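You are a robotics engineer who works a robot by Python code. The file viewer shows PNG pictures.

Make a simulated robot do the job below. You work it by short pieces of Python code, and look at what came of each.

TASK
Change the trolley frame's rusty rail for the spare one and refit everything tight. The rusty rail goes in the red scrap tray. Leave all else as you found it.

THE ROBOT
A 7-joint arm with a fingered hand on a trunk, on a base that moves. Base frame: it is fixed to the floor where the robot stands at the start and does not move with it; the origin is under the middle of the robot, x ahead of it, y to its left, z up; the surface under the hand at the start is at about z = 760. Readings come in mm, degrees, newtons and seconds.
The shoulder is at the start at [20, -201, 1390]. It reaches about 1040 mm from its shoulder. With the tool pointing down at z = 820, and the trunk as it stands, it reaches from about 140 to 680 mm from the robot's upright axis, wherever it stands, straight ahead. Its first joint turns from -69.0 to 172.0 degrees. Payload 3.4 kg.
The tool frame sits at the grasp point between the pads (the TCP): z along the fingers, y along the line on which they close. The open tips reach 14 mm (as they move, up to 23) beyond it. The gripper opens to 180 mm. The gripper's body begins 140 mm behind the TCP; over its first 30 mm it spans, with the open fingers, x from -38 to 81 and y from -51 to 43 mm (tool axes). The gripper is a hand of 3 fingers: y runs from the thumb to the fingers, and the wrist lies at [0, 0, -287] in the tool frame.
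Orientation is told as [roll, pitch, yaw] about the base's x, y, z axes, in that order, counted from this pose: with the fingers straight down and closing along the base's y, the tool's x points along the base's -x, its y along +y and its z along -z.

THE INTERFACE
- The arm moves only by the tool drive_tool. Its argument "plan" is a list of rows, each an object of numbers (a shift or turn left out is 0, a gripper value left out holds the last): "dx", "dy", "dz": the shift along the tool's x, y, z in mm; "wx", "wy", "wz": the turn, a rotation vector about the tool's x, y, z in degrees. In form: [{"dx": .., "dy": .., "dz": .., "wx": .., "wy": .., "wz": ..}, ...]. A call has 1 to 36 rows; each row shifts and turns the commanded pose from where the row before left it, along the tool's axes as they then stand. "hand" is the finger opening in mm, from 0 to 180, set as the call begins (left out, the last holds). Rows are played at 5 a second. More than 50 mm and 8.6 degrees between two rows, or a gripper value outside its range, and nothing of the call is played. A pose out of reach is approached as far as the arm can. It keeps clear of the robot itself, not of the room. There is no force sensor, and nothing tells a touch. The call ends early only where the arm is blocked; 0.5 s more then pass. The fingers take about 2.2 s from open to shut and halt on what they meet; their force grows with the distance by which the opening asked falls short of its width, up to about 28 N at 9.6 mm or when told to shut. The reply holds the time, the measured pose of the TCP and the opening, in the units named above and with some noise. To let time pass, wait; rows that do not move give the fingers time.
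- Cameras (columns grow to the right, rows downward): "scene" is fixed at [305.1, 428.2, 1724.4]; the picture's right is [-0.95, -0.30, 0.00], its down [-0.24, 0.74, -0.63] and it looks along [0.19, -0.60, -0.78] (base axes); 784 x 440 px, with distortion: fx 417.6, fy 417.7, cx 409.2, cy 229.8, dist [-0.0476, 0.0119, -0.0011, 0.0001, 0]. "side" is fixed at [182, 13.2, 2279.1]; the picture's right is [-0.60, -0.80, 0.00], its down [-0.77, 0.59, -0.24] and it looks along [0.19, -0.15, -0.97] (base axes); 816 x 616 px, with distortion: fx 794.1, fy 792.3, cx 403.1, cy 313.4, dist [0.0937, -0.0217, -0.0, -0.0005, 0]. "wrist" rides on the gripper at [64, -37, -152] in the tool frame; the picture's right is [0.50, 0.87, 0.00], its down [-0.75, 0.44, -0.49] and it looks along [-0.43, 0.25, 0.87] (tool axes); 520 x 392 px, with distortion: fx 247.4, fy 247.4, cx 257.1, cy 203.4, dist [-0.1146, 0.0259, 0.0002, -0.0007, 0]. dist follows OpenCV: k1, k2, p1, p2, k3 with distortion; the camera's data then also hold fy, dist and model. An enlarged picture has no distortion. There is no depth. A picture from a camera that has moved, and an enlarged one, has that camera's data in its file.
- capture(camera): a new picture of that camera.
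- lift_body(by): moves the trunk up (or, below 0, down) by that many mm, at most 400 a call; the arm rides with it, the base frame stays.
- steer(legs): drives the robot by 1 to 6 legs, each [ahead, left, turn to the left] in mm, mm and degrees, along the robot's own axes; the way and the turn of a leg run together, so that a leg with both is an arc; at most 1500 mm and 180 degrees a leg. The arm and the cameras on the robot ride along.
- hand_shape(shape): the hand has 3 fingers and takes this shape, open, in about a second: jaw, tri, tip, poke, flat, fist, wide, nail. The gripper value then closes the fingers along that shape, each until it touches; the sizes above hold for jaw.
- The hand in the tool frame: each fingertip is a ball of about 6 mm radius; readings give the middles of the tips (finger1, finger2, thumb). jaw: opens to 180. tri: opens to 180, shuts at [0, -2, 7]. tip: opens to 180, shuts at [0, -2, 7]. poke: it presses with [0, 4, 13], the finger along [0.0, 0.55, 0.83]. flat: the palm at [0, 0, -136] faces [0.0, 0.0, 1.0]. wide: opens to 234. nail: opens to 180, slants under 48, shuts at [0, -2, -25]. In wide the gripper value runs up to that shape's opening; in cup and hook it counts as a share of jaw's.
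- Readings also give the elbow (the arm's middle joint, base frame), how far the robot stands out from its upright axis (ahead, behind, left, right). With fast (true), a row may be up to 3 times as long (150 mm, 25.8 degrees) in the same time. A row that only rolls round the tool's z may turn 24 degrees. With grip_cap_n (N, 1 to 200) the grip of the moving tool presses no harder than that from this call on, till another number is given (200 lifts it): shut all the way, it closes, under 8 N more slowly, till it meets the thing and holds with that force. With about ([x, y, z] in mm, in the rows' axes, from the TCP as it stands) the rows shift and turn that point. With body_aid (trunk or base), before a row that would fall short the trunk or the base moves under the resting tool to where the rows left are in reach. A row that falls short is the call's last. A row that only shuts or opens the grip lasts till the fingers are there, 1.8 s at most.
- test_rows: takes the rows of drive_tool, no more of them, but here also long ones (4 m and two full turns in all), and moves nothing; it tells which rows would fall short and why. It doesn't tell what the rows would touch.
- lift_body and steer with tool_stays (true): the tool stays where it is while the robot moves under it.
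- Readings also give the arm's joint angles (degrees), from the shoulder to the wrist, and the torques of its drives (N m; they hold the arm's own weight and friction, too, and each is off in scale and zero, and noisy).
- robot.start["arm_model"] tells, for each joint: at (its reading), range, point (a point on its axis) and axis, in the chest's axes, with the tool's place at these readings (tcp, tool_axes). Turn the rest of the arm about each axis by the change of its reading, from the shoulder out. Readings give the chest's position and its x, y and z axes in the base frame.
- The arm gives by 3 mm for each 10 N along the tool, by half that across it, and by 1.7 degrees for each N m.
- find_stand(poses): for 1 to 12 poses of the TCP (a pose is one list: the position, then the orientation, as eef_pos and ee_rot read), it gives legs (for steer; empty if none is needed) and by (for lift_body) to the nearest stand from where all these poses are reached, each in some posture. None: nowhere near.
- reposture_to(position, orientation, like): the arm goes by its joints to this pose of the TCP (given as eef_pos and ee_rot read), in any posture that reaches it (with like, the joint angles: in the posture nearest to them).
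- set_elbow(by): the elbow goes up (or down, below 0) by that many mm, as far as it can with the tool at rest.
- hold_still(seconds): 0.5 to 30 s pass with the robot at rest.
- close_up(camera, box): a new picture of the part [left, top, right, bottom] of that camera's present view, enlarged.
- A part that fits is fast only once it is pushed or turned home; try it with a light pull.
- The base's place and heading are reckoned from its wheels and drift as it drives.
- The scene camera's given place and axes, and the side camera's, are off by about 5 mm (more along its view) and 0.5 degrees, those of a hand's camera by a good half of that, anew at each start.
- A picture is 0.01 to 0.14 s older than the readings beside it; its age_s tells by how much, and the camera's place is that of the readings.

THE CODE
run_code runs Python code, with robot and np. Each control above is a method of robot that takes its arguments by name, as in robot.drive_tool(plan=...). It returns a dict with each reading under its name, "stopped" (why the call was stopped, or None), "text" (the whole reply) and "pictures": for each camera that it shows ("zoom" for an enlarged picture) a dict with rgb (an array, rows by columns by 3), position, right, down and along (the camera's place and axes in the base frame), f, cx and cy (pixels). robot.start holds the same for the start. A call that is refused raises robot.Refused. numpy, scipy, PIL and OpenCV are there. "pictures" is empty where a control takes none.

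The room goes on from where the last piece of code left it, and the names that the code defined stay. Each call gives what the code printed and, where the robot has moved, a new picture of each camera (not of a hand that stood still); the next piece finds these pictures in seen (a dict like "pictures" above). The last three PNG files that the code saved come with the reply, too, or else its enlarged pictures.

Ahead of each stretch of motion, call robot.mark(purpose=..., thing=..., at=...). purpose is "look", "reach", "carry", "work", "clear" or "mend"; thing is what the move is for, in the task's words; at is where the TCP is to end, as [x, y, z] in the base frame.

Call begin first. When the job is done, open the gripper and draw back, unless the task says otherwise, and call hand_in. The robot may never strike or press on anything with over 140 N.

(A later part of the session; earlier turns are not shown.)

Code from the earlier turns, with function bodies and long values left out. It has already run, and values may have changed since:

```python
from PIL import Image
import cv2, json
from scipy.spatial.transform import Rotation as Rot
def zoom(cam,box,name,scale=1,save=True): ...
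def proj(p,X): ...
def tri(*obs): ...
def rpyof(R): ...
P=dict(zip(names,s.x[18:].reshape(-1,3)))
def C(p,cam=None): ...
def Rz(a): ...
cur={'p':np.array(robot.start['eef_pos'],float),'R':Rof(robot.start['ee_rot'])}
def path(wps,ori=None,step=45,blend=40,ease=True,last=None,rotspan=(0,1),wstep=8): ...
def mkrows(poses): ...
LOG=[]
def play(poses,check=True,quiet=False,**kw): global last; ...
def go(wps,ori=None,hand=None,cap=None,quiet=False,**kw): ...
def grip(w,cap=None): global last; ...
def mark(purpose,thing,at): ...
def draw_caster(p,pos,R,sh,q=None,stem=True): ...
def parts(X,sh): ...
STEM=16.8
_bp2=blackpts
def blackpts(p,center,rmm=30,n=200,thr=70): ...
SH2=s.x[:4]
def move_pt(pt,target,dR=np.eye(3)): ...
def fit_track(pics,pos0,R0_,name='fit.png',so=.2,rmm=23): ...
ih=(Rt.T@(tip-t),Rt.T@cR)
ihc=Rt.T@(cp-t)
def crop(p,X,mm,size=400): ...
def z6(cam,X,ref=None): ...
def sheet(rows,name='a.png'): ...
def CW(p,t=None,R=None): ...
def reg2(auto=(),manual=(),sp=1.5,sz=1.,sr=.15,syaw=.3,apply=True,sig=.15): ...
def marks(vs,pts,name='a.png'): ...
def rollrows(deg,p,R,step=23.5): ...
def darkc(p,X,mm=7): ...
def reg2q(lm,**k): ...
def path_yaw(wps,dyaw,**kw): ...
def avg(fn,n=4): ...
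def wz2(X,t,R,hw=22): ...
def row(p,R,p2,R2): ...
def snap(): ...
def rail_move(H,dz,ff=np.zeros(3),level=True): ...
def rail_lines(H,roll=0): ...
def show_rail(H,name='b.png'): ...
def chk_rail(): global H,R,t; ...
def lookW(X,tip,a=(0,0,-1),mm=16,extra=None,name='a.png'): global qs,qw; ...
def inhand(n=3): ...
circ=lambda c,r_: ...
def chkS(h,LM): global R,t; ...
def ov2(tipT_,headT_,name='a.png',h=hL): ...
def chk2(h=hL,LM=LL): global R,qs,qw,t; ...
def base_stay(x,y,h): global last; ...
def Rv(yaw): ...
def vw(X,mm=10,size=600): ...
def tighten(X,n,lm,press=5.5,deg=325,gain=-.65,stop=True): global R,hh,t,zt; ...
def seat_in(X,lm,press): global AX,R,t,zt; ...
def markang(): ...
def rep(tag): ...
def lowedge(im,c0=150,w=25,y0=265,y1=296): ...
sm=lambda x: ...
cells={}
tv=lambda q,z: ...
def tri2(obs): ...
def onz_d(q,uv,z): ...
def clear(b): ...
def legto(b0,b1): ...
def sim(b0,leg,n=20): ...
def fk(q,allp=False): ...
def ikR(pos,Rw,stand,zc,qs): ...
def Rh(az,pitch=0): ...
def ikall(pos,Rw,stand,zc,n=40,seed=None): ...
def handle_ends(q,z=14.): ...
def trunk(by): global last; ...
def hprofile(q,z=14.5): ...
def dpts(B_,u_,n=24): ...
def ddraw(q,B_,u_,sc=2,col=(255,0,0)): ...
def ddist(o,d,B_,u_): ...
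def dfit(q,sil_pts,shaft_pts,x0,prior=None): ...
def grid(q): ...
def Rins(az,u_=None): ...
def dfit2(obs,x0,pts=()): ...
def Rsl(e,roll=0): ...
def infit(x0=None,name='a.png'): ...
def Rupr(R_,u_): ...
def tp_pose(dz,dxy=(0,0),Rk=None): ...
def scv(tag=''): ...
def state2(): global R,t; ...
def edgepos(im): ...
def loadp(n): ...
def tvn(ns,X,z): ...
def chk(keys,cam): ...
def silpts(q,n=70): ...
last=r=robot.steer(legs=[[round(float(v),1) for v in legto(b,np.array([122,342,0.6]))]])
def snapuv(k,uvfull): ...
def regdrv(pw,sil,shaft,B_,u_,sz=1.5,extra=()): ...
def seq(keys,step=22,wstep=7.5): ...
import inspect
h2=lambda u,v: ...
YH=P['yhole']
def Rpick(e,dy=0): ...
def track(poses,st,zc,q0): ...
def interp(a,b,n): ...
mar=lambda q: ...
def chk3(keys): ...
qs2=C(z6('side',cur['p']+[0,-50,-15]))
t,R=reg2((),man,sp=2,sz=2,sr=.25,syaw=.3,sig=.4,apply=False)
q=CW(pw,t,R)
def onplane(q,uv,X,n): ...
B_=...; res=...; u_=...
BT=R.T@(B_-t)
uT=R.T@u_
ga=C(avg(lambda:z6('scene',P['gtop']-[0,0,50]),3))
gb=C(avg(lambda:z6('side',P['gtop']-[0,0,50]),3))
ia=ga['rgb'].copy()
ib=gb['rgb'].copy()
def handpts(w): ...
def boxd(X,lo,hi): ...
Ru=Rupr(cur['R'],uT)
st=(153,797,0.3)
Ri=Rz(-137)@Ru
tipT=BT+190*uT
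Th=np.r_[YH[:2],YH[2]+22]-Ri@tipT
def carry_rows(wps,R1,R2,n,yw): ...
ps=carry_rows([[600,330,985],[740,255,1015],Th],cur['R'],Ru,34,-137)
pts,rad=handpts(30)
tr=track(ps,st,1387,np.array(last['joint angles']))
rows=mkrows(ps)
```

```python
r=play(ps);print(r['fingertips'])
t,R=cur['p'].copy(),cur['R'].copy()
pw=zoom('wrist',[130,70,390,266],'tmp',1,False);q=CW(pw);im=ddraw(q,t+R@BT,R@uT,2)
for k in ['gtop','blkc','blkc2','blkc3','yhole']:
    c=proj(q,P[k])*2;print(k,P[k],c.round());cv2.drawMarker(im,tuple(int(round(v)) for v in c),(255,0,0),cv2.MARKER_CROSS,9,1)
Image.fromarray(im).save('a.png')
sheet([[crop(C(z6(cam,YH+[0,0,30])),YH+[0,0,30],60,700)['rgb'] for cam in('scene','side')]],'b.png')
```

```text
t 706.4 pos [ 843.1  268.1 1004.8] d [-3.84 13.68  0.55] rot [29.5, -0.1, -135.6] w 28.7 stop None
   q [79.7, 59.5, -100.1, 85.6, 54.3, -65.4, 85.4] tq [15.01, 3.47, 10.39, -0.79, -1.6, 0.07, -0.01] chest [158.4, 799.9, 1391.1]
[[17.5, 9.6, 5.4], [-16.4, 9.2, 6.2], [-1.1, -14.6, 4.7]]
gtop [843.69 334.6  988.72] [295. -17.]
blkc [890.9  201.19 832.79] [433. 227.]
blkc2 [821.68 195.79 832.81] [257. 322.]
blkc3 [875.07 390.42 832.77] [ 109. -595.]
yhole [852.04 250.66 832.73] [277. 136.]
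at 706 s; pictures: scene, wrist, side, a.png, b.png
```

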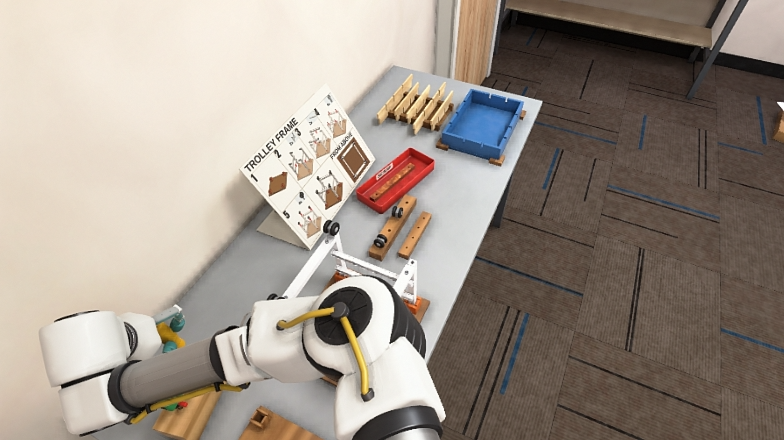

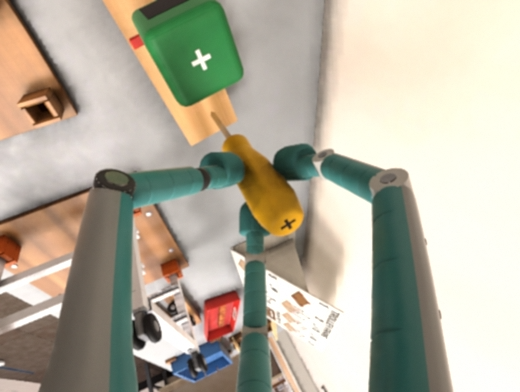

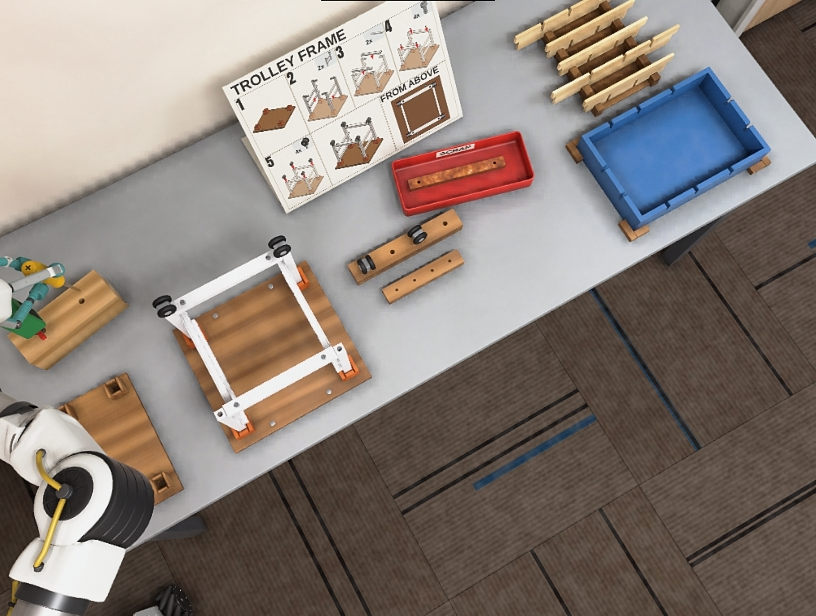

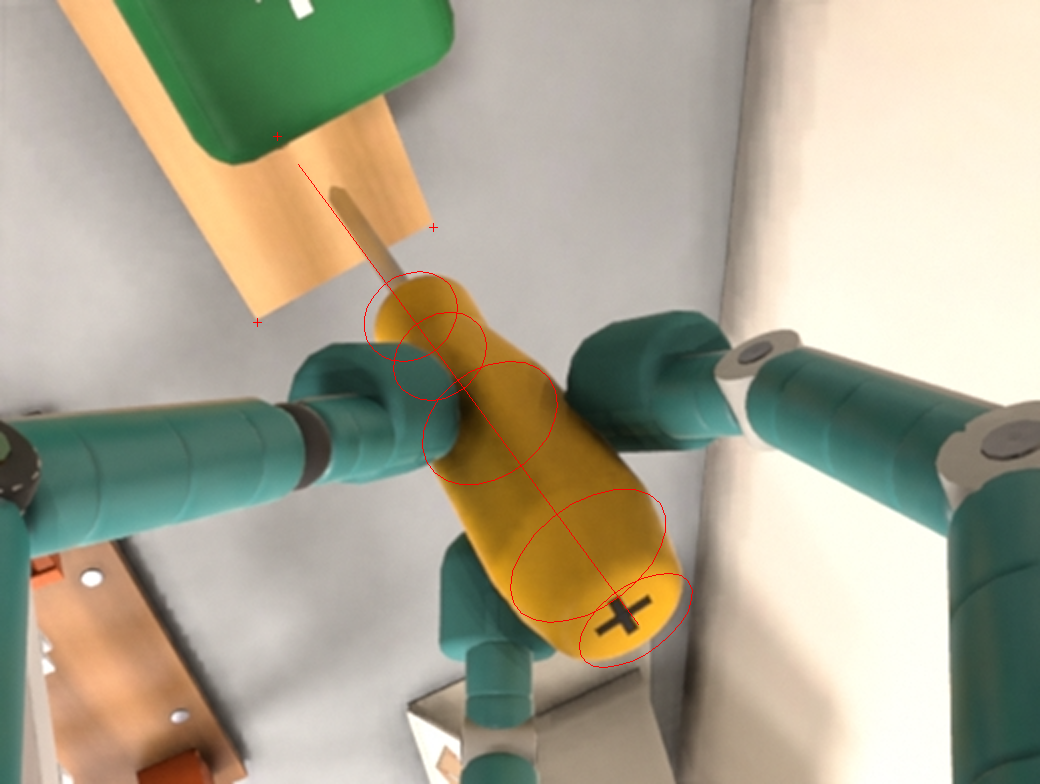

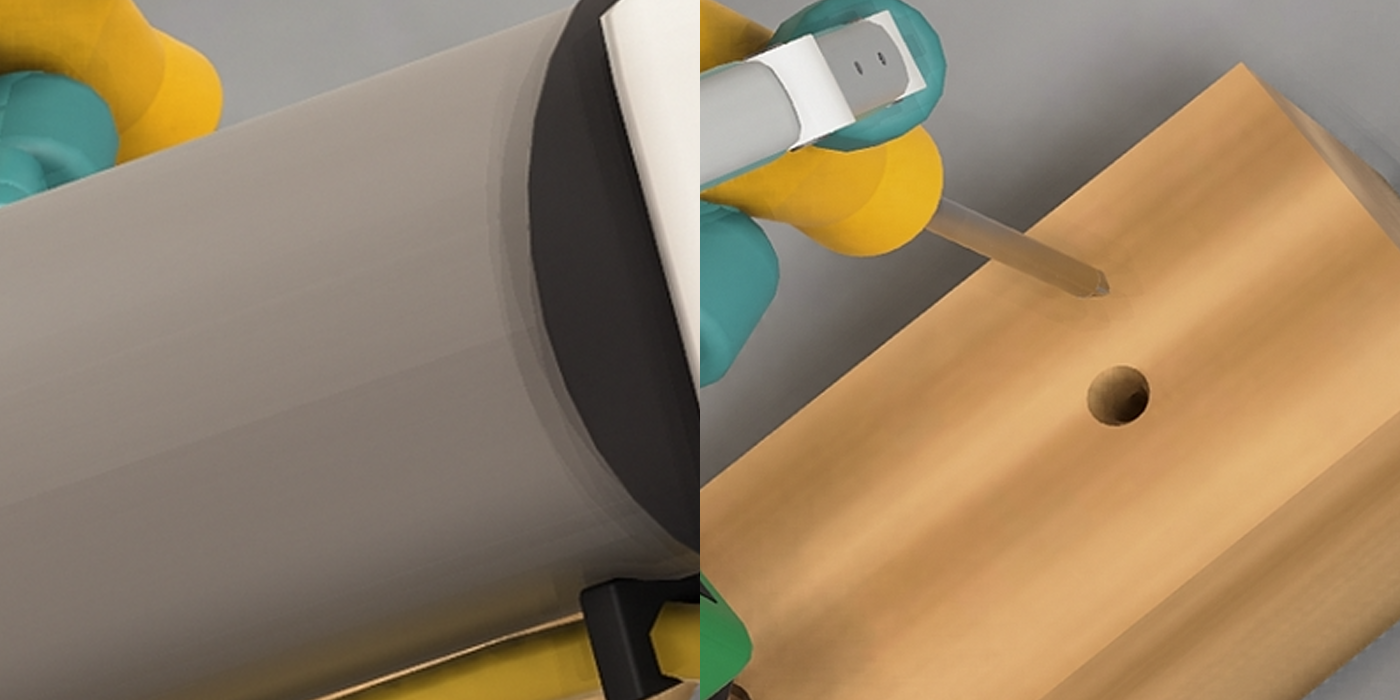

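```python
qtip=crop(C(z6('side',YH+[0,0,30])),YH+[0,0,30],60,700)
pw2=zoom('wrist',[130,20,330,171],'tmp',1,False);Image.fromarray(pw2['rgb']).resize((1040,784),Image.BICUBIC).save('a.png')
qb_=C(z6('side',[850,252,1045]));Image.fromarray(qb_['rgb']).save('b.png');print(darkc(qb_,np.array([850,252,1045.]),16)[1]);q=CW(pw2);print([(k,(proj(q,P[k])*2).round()) for k in ['gtop','blkc','blkc2']])
```

```text
[207.91 223.71]
[('gtop', array([398., 247.])), ('blkc', array([568., 550.])), ('blkc2', array([351., 667.]))]
at 706 s; pictures: a.png, b.png
```

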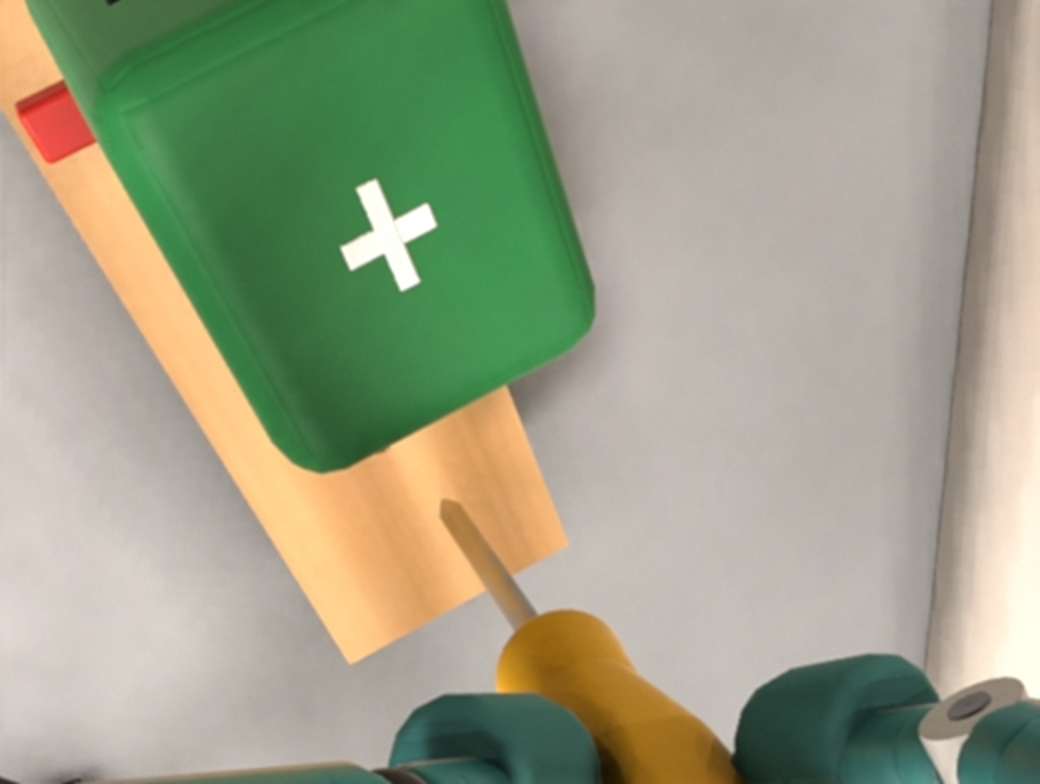

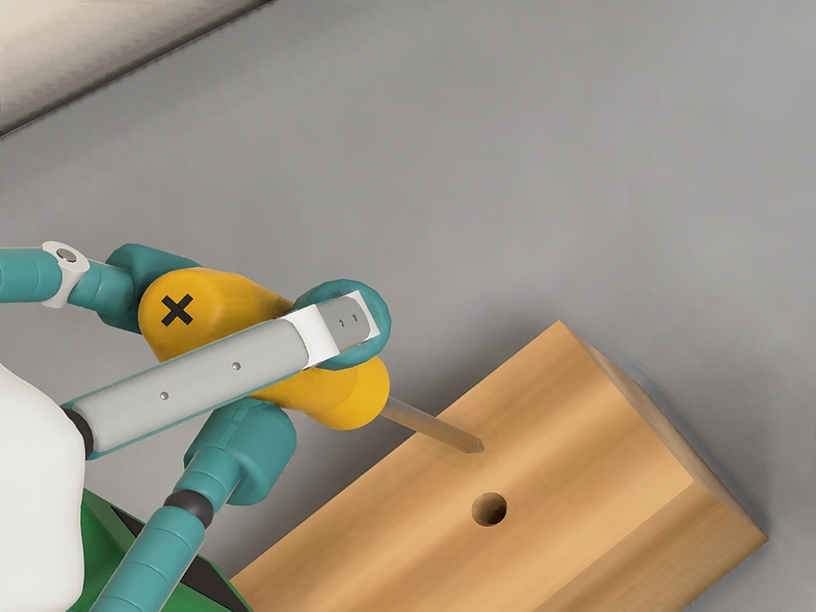

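```python
man=[('gtop',pw2,h2(389,235)),('blkc',pw2,h2(569,545)),('blkc2',pw2,h2(350,664))]
t,R=reg2(['bolt3','bolt1'],man,sp=4,sz=2,sr=.5,syaw=.5,sig=.3,apply=False);q=CW(pw,t,R);q2=CW(pw2,t,R)
print(tri((qtip,(409,293)),(q2,h2(444,499))),tri((qb_,(177.5,310)),(q,h2(623,615))))
B_,u_,res=dfit2([],np.array([850,253,1045,np.radians(-50),np.radians(-84)]),pts=[(qtip,np.array([409,293.]),190),(q2,h2(444,499),190),(q,h2(623,615),0),(qb_,np.array([177.5,310]),0)]);print(B_,u_,B_+190*u_,res.round(2))
BT=R.T@(B_-t);uT=R.T@u_;print(BT,uT,np.degrees(np.arccos(uT[2])),BT+190*uT)
sheet([[ddraw(qb_,B_,u_,1),ddraw(q,B_,u_,2)[100:712]]])
```

```text
bad bolt1 2.16
reg [ 0.35 -1.75 -1.17 -0.09  0.09 -0.22] res [ 0.02 -0.02  0.08 -0.05 -0.05  0.06 -0.07  0.01] -> [ 847.29  252.67 1003.08] [  29.59   -0.24 -136.44]
(array([859.18, 238.67, 853.66]), [0.17, 0.17]) (array([ 850.52,  253.03, 1043.26]), [0.32, 0.32])
[ 850.61  253.02 1043.24] [ 0.04 -0.08 -1.  ] [858.93 238.68 853.97] [-0.32 -0.26 -0.67  0.45  1.51 -0.22  0.55  0.86]
[  2.48  21.61 -33.92] [-0.02 -0.42  0.91] 24.740281534538298 [ -0.58 -57.85 138.64]
at 706 s; pictures: a.png
```

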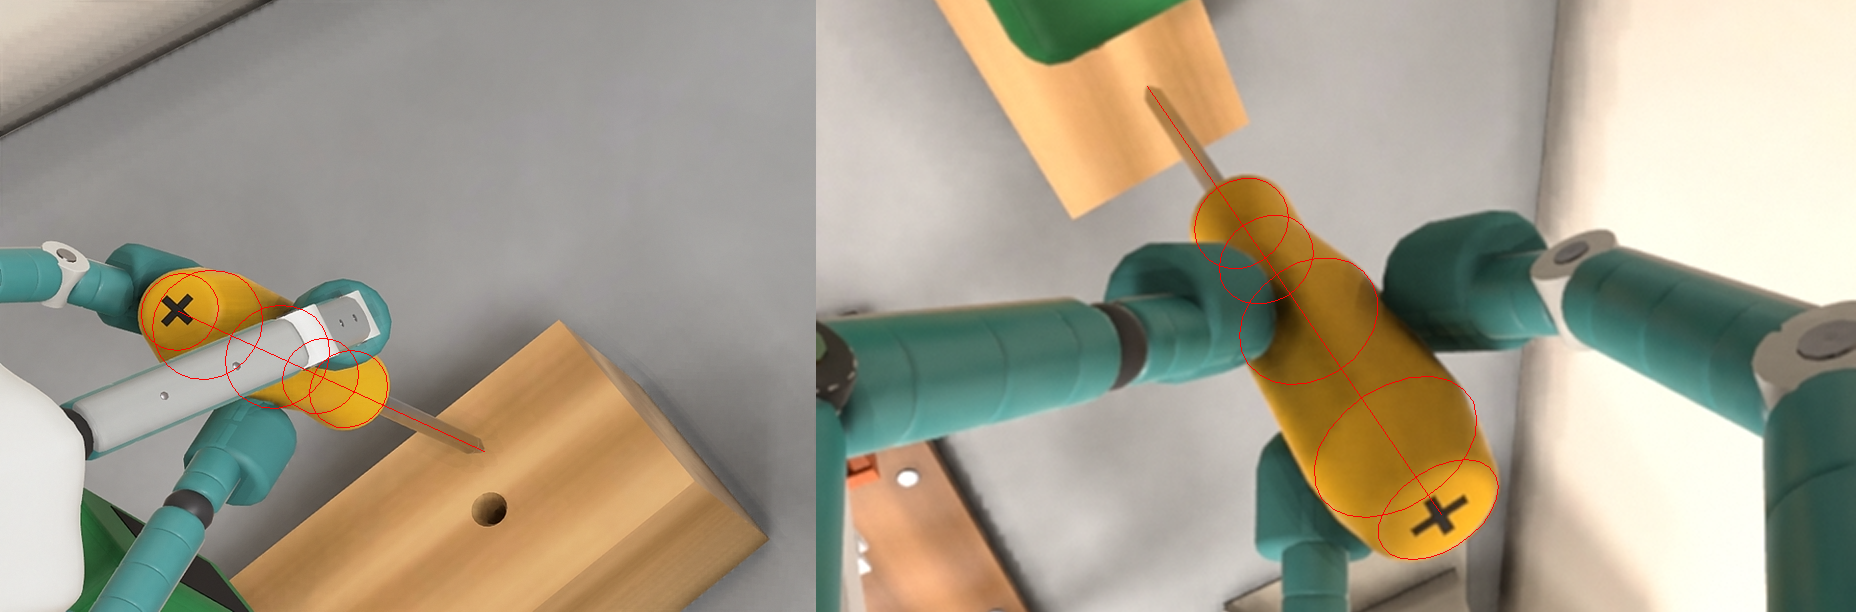

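```python
tipT=BT+190*uT;Ri0=Rupr(R,uT);print(rpyof(Ri0))
best=[]
for dy in(-6,-3,0,3,6):
    R_=Rz(dy)@Ri0;T=np.r_[YH[:2],768.5]-R_@tipT;o=[]
    for w in(28,44):
        pts,rad=handpts(w);dg=[boxd(T+[0,0,z]+pts@R_.T,[825,313,875],[862,356,989])-rad for z in(0,15,30,50)];o.append((round(np.min(dg),1),int(np.argmin(np.min(dg,0)))))
    print(dy,o,T.round(1))
```

```text
[  24.72    0.92 -136.47]
-6 [(np.float64(8.6), 83), (np.float64(8.9), 82)] [847.3 253.8 918.6]
-3 [(np.float64(12.2), 83), (np.float64(12.4), 82)] [847.1 253.6 918.6]
0 [(np.float64(15.5), 82), (np.float64(15.8), 81)] [847.  253.3 918.6]
3 [(np.float64(17.5), 25), (np.float64(19.1), 81)] [846.8 253.1 918.6]
6 [(np.float64(15.5), 25), (np.float64(17.1), 25)] [846.7 252.8 918.6]
at 706 s; pictures: none, as the robot has not moved
```

```python
Ri=Rz(1)@Ri0;cur['p']=t.copy();cur['R']=R.copy()
T4=np.r_[YH[:2],YH[2]+5]-Ri@tipT
r=play(path([T4],Ri,step=6,wstep=2,rotspan=(0,.8)));print(r['fingertips'])
t,R=cur['p'].copy(),cur['R'].copy()
pw2=zoom('wrist',[150,50,280,148],'tmp',1,False);q=CW(pw2);im=cv2.resize(q['rgb'],None,fx=2,fy=2,interpolation=cv2.INTER_CUBIC)
for X in [P[k] for k in ['gtop','blkc','blkc2','yhole']]+[t+R@tipT]:
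    c=proj(q,X)*2;print(c.round());cv2.drawMarker(im,tuple(int(round(v)) for v in c),(255,0,0),cv2.MARKER_CROSS,9,1)
Image.fromarray(im).save('a.png')
qtip=crop(C(avg(lambda:z6('side',YH+[0,0,10]),3)),YH+[0,0,5],20,700);marks([qtip],[t+R@tipT,YH]) if False else None
im=qtip['rgb'].copy()
for X in(t+R@tipT,YH): cv2.drawMarker(im,tuple(int(round(v)) for v in proj(qtip,X)),(255,0,0),cv2.MARKER_CROSS,9,1)
Image.fromarray(im).save('b.png')
```

```text
t 708.4 pos [845.3 267.3 988.4] d [-1.62 14.06  0.55] rot [24.5, 1.3, -134.6] w 28.7 stop None
   q [79.1, 58.5, -98.7, 81.3, 61.3, -63.2, 79.0] tq [14.95, 4.83, 9.95, -0.46, -1.55, 0.08, 0.03] chest [158.5, 799.9, 1391.1]
[[17.5, 9.6, 5.4], [-16.4, 9.2, 6.2], [-1.1, -14.6, 4.7]]
[497. 135.]
[799. 682.]
[449. 857.]
[500. 499.]
[507. 510.]
at 708 s; pictures: scene, wrist, side, a.png, b.png
```

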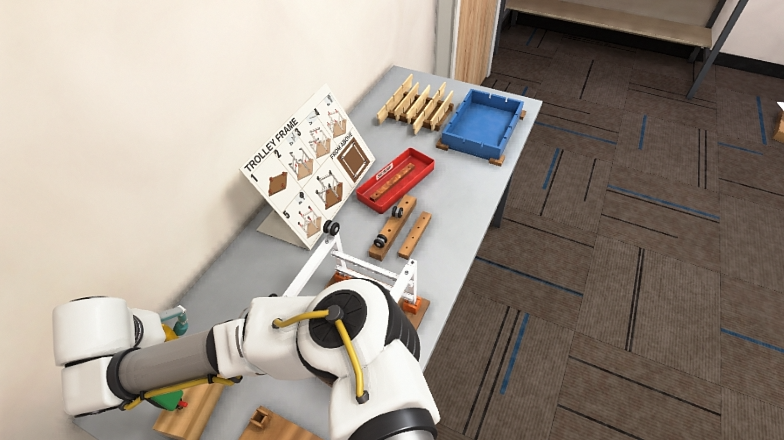

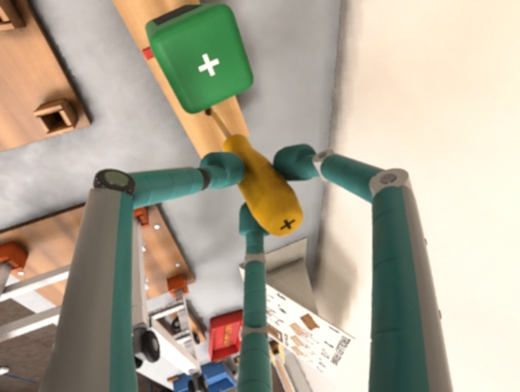

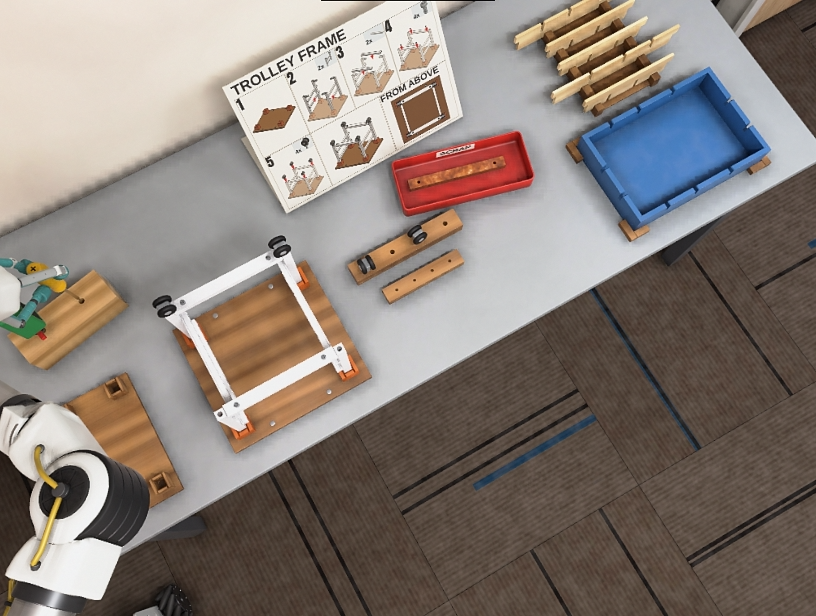

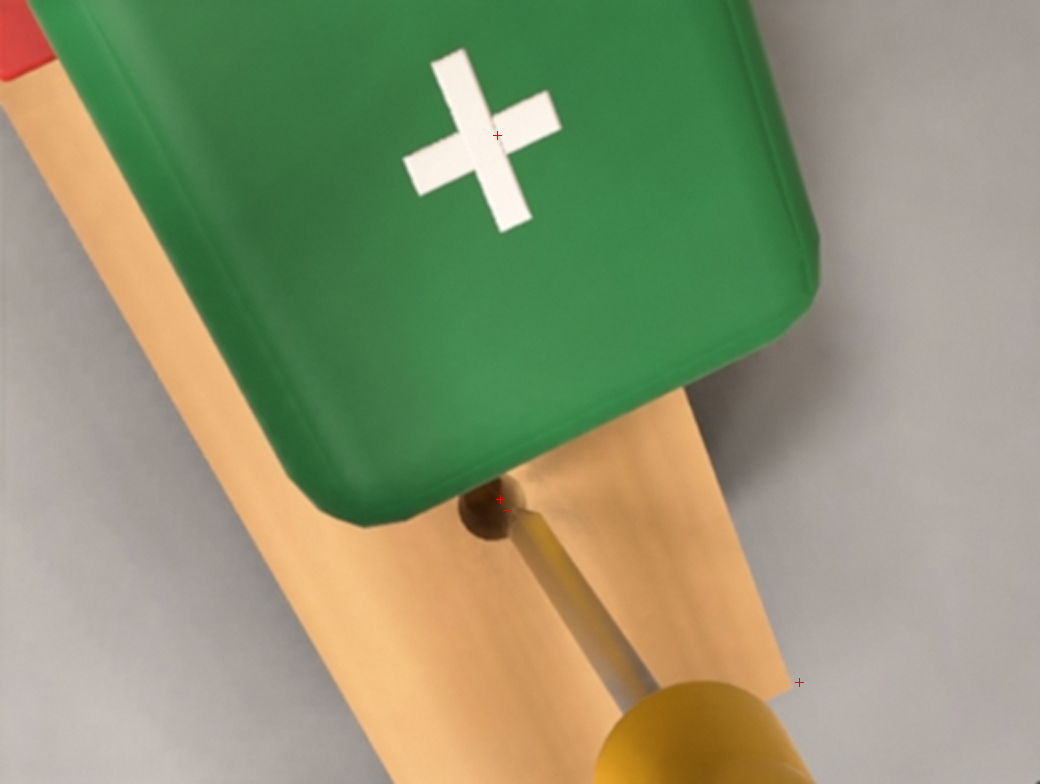

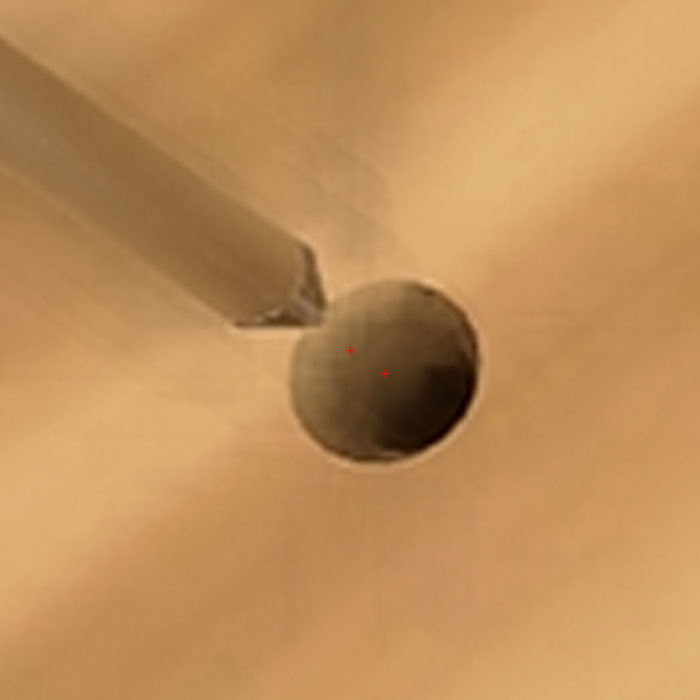

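```python
man=[('gtop',pw2,h2(482,141)),('blkc',pw2,h2(793,687)),('yhole',pw2,h2(493,505))]
t,R=reg2(['bolt3'],man,sp=3,sz=2,sr=.4,syaw=.4,sig=.3,apply=False);q2=CW(pw2,t,R)
tp,e=tri((qtip,(323,314)),(q2,h2(516,510)));print(tp-YH,e)
d=(YH-tp)*[1,1,0];p0=cur['p'].copy();dz=768.5-tp[2]
r=play([(p0+d*.7+[-.5,0,-1],Ri),(p0+d+[-.7,0,-3],Ri),(p0+d+[-.7,0,-6],Ri),(p0+d+[-.7,0,-11],Ri),(p0+d+[-.7,0,-18],Ri),(p0+d+[-.7,0,-25],Ri)]);print(r['fingertips'])
Image.fromarray(crop(C(z6('side',YH+[0,0,30])),YH+[0,0,30],55,700)['rgb']).save('b.png')
```

```text
reg [ 1.2  -0.2  -0.93  0.06 -0.13  0.05] res [ 0.02 -0.02  0.08 -0.02  0.03  0.1  -0.14 -0.06] -> [848.11 253.04 986.91] [  24.77    1.06 -135.41]
[2.59 0.08 5.43] [0.01, 0.01]
t 710.2 pos [841.5 267.  965. ] d [-2.13 13.83  2.15] rot [24.5, 1.2, -134.6] w 28.7 stop None
   q [76.7, 58.1, -98.8, 80.6, 59.9, -61.1, 80.2] tq [14.54, 4.62, 9.87, -1.17, -1.39, 0.18, -0.05] chest [158.4, 799.9, 1391.1]
[[17.5, 9.6, 5.4], [-16.4, 9.2, 6.2], [-1.1, -14.6, 4.7]]
at 710 s; pictures: scene, wrist, side, b.png
```

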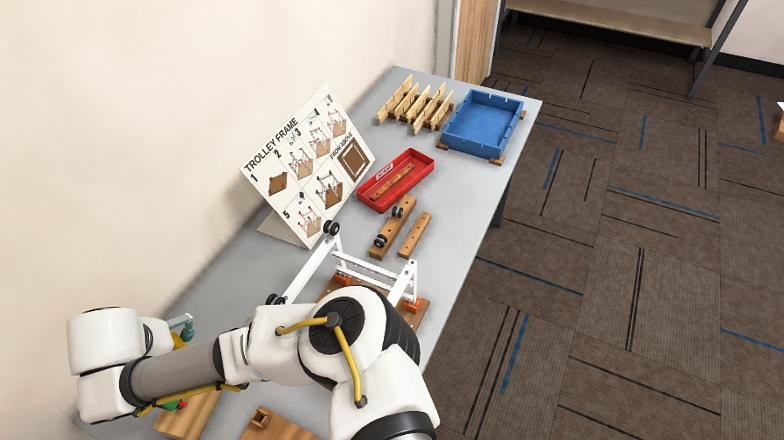

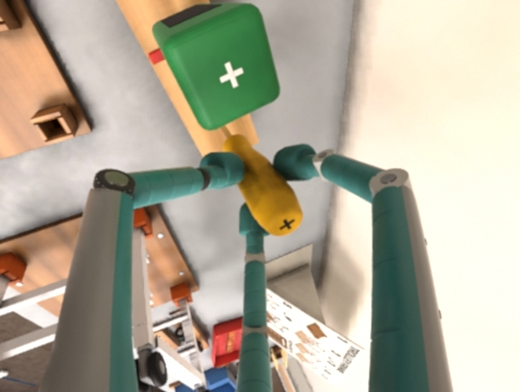

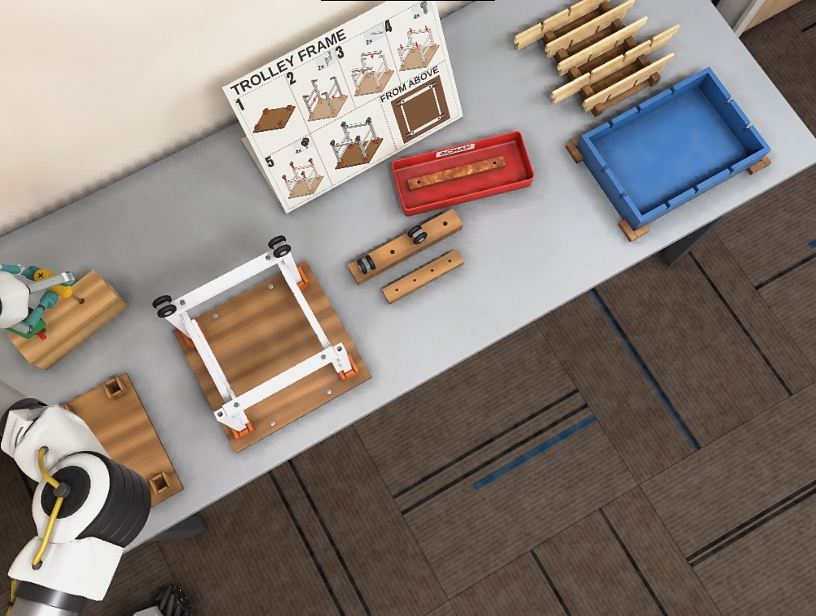

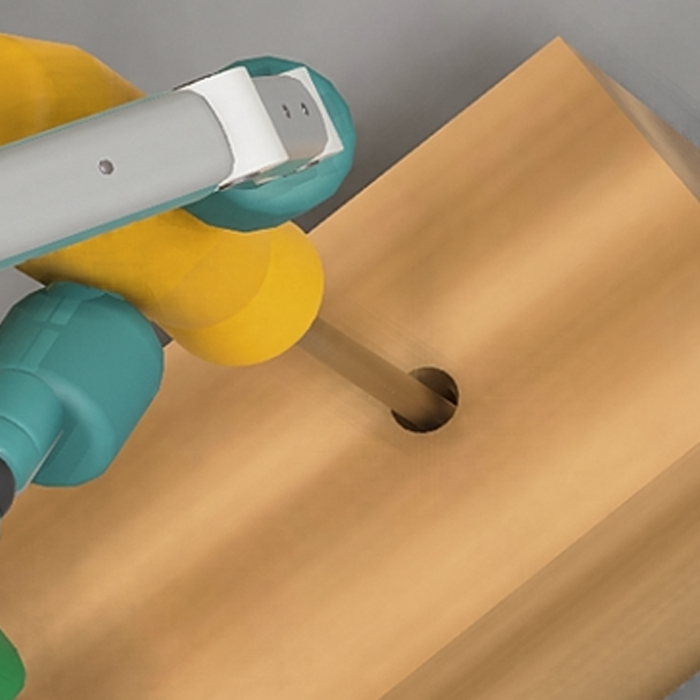

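```python
r=go([cur['p']+[.7,0,-45.5]],step=11);print(r['fingertips'])
qb_=C(z6('side',[852,251,940]));Image.fromarray(qb_['rgb']).save('b.png')
o=darkc(qb_,np.array([852,251,959.]),9);print(o[1]);pw=zoom('wrist',[212,183,330,272],'tmp',1,False);t=t+(np.array(last['eef_pos'])-[845.3,267.3,988.4]);ow=darkc(CW(pw,t,R),t+R@BT,12);print(tri((o[0],o[1]),(ow[0],ow[1])),t+R@BT)
```

```text
t 712.3 pos [842.  268.3 919.7] d [-2.33 15.13  2.35] rot [24.5, 1.2, -134.6] w 28.7 stop None
   q [72.6, 55.3, -99.9, 75.9, 58.4, -56.2, 81.5] tq [14.79, 5.98, 9.19, -1.16, -1.37, 0.16, 0.02] chest [158.5, 799.4, 1394.2]
[[17.5, 9.6, 5.4], [-16.4, 9.2, 6.2], [-1.1, -14.6, 4.7]]
[119.82 160.95]
(array([849.09, 252.77, 958.8 ]), [0.56, 0.56]) [849.85 251.42 958.11]
at 712 s; pictures: scene, wrist, side, b.png
```

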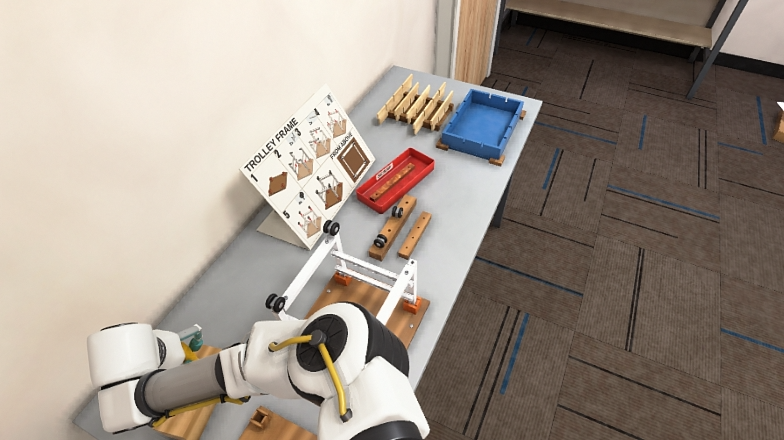

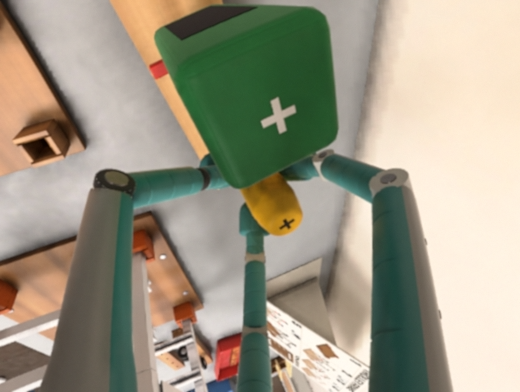

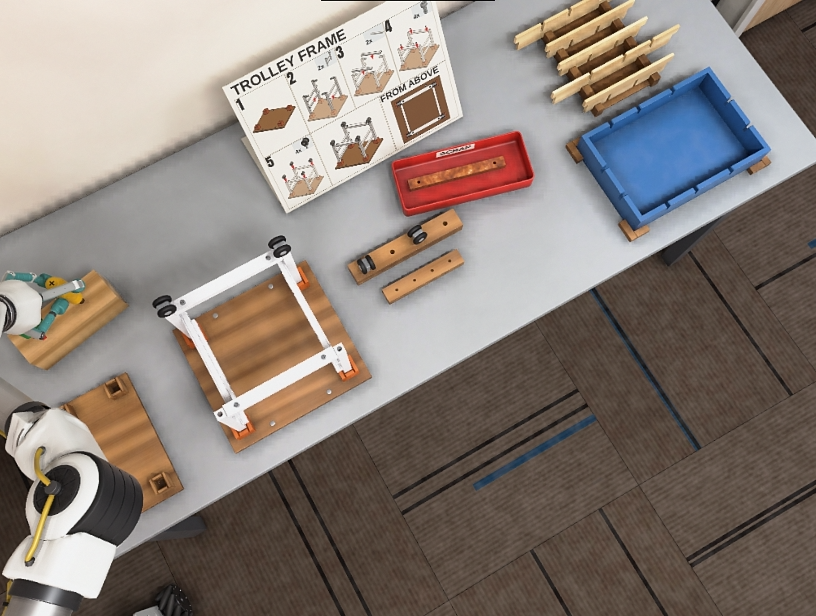

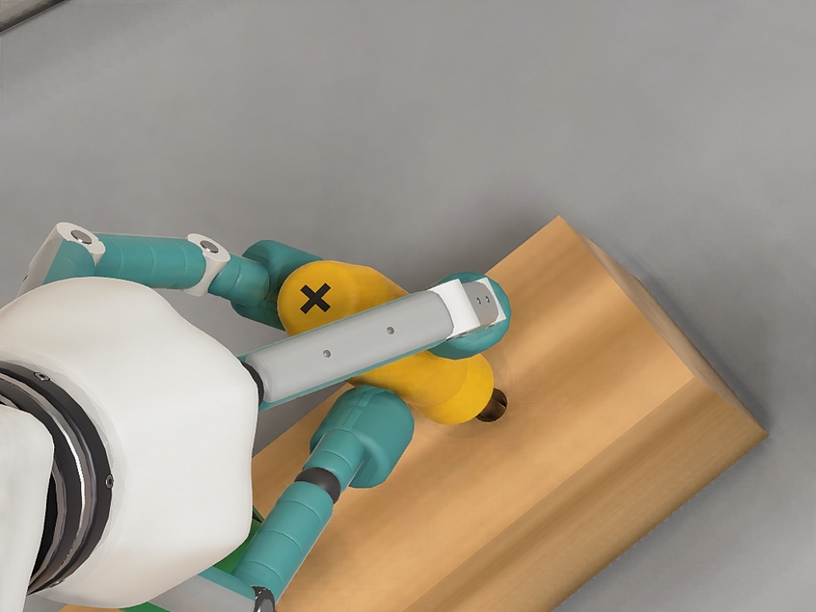

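```python
print(SH2,STEM);
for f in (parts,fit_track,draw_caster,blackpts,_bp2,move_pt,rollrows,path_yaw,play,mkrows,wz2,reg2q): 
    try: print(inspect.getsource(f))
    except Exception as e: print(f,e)
print(ih,ihc,Rot.from_matrix(ih[1]).as_euler('xyz',degrees=True))
for i in (44,45,46,49): print('####',i,cells[i][-900:])
print([(l['time'],l['joint angles']) for l in LOG if l['time']<54][::3])
```

```text
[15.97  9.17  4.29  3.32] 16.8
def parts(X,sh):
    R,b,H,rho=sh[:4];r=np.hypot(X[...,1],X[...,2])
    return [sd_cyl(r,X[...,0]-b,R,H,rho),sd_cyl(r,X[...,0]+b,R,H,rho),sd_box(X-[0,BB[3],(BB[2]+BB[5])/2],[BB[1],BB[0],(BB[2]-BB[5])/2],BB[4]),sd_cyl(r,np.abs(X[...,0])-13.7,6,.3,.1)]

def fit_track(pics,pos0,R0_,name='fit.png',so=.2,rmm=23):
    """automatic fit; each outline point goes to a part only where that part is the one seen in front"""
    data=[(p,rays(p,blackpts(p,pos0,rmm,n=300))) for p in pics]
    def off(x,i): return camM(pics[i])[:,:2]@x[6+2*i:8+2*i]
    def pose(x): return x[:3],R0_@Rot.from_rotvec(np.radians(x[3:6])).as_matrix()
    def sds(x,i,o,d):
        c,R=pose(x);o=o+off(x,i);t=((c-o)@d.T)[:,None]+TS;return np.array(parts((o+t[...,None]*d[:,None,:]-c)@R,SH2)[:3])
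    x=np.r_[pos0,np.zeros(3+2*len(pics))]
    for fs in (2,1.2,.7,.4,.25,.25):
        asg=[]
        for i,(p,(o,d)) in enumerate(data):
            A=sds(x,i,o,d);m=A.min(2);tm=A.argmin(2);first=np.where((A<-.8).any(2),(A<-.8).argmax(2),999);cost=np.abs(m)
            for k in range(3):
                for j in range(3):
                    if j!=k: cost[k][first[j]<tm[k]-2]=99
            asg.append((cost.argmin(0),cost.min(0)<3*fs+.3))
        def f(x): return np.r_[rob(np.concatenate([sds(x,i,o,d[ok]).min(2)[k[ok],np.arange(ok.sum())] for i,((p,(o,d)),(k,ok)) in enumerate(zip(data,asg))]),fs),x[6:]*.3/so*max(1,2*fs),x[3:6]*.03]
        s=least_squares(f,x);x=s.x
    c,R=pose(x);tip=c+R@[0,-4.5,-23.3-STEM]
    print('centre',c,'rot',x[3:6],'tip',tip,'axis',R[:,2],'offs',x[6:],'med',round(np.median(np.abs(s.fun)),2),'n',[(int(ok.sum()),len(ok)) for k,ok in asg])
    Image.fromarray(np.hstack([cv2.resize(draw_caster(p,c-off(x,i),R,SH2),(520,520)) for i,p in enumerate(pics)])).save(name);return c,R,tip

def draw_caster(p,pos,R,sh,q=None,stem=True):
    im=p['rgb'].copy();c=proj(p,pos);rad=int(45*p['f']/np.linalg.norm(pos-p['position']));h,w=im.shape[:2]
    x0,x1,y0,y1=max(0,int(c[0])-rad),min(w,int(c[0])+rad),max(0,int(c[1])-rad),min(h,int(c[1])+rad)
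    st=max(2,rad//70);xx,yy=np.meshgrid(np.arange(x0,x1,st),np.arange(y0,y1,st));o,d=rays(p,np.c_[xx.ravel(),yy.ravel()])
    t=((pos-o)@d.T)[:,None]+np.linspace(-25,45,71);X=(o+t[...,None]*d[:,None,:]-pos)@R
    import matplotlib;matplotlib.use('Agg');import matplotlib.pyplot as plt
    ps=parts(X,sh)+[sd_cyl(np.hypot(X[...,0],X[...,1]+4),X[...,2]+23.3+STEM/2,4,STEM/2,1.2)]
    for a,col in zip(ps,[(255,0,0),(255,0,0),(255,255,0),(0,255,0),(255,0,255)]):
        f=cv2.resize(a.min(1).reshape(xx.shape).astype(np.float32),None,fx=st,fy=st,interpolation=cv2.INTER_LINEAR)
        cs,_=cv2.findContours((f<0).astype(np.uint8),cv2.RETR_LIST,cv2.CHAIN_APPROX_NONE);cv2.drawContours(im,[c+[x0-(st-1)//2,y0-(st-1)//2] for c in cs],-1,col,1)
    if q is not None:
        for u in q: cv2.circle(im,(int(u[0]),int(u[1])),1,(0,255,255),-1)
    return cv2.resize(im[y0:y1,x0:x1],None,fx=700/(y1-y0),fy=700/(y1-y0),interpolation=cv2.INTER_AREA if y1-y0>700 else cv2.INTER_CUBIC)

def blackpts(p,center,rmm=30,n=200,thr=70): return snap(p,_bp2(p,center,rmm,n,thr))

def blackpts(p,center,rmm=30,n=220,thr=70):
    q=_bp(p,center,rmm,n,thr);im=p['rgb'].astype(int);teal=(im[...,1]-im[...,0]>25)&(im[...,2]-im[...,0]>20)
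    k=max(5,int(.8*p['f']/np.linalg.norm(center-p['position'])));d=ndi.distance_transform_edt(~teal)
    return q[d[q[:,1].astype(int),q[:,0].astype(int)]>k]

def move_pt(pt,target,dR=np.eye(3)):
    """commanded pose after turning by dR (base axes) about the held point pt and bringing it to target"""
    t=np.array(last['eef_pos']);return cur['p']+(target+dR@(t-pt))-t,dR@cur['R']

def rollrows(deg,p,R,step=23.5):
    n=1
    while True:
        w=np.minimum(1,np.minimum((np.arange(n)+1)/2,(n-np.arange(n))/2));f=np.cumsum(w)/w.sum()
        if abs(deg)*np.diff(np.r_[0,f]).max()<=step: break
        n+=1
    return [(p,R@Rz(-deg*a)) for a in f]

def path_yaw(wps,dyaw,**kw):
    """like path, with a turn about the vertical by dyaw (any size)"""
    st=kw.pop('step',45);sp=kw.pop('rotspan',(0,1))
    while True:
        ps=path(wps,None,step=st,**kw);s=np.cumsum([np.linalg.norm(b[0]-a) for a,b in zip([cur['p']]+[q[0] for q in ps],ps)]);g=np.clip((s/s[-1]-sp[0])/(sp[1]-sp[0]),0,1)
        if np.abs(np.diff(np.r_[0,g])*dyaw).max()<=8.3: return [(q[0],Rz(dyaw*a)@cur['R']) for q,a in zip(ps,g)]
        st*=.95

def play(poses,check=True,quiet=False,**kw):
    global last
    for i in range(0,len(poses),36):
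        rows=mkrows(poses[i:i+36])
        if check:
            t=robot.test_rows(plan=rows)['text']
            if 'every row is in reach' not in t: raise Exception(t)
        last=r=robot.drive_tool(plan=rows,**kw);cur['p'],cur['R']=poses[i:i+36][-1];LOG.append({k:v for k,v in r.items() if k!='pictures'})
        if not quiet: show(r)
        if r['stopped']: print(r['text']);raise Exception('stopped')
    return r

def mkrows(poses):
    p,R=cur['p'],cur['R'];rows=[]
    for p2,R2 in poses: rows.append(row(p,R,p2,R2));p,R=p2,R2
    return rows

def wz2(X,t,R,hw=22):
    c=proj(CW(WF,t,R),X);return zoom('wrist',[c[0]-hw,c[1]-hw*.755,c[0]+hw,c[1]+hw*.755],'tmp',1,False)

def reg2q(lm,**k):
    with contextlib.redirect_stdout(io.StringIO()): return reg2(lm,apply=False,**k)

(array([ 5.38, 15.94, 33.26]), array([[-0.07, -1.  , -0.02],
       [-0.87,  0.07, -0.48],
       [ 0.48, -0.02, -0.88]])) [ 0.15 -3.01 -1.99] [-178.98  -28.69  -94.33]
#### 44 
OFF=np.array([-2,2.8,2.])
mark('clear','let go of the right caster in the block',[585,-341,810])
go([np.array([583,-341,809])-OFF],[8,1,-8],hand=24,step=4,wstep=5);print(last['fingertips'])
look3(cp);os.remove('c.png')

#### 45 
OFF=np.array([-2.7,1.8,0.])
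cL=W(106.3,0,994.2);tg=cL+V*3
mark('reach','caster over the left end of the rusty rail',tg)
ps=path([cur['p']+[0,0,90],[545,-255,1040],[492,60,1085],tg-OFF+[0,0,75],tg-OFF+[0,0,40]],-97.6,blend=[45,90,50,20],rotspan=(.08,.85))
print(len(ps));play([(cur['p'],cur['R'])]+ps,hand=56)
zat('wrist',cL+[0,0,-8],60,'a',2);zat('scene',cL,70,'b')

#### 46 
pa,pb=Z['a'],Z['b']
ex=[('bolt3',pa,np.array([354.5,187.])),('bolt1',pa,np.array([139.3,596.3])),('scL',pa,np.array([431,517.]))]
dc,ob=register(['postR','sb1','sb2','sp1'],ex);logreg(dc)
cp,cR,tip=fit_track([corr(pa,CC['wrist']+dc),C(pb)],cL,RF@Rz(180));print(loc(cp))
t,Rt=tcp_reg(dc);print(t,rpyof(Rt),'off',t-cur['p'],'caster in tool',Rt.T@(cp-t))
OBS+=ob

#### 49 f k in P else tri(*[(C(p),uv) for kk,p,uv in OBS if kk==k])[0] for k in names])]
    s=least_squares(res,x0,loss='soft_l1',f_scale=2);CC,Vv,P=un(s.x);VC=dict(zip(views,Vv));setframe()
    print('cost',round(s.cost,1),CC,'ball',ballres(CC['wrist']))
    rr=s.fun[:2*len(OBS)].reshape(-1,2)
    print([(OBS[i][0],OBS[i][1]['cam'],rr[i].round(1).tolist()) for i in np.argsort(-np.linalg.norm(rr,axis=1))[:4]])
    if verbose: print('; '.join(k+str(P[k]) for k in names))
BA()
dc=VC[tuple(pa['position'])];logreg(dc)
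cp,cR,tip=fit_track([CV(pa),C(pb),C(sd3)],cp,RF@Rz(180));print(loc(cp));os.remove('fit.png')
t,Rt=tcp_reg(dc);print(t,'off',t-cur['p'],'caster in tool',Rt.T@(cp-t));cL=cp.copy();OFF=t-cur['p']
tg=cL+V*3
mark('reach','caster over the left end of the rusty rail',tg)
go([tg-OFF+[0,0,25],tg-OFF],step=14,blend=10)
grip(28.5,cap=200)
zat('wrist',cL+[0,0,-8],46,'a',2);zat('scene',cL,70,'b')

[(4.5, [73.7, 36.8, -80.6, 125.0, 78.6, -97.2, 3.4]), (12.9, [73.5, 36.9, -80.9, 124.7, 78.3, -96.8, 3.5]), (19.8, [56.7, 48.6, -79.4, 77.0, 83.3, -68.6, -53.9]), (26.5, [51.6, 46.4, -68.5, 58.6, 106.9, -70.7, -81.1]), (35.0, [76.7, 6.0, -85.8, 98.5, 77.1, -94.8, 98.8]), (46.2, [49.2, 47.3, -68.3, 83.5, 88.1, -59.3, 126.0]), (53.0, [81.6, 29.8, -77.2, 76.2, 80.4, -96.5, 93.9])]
at 712 s; pictures: none, as the robot has not moved
```

```python
p0=cur['p'].copy();pe=np.array([722,575,1090.])
mark('clear','let go of the yellow screwdriver in its stand',pe)
grip(44)
ps=path([p0+[0,0,60],p0+[0,0,125],[790,330,1095],pe],Rv(-187.5),step=38,blend=[10,45,80],rotspan=(.24,.95))
pts,rad=handpts(44)
print([(round((boxd(p_+pts@R_.T,[825,313,875],[862,356,989])-rad).min()),round((boxd(p_+pts@R_.T,[840,240,870],[860,262,950])-rad).min())) for p_,R_ in ps])
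tr=track(ps,st,1390,np.array(last['joint angles']));print(tr[-1][0].round(),[round(mar(x[0])) for x in tr])
print(robot.test_rows(plan=mkrows(ps))['text'])
Image.fromarray(C(z6('side',[852,251,940]))['rgb']).save('b.png')
```

```text
t 713.8 pos [841.9 268.4 920. ] d [-2.43 15.23  2.65] rot [24.4, 1.3, -134.7] w 44.6 stop None
   q [72.6, 55.3, -99.9, 75.9, 58.4, -56.2, 81.5] tq [14.54, 6.34, 9.01, -1.11, -1.14, 0.05, 0.0] chest [158.3, 799.5, 1394.2]
   tips [[25.2, 13.7, 7.5], [-23.8, 14.0, 6.9], [-0.4, -28.2, 7.2]]
[(19, 3), (19, 7), (21, 27), (36, 63), (51, 97), (72, 126), (88, 150), (97, 172), (108, 195), (126, 219), (148, 246), (174, 274), (199, 299), (216, 318), (226, 327)]
[ 86.  50. -87. 108.  88. -90. 155.] [48, 48, 49, 47, 41, 36, 32, 29, 26, 25, 25, 25, 22, 18, 17]
every row is in reach
fingertips at the last pose, as now bent (base frame): [[738.0, 570.0, 1087.0], [690.0, 576.0, 1087.0], [718.0, 615.0, 1087.0]]
at 714 s; pictures: scene, wrist, side, b.png
```

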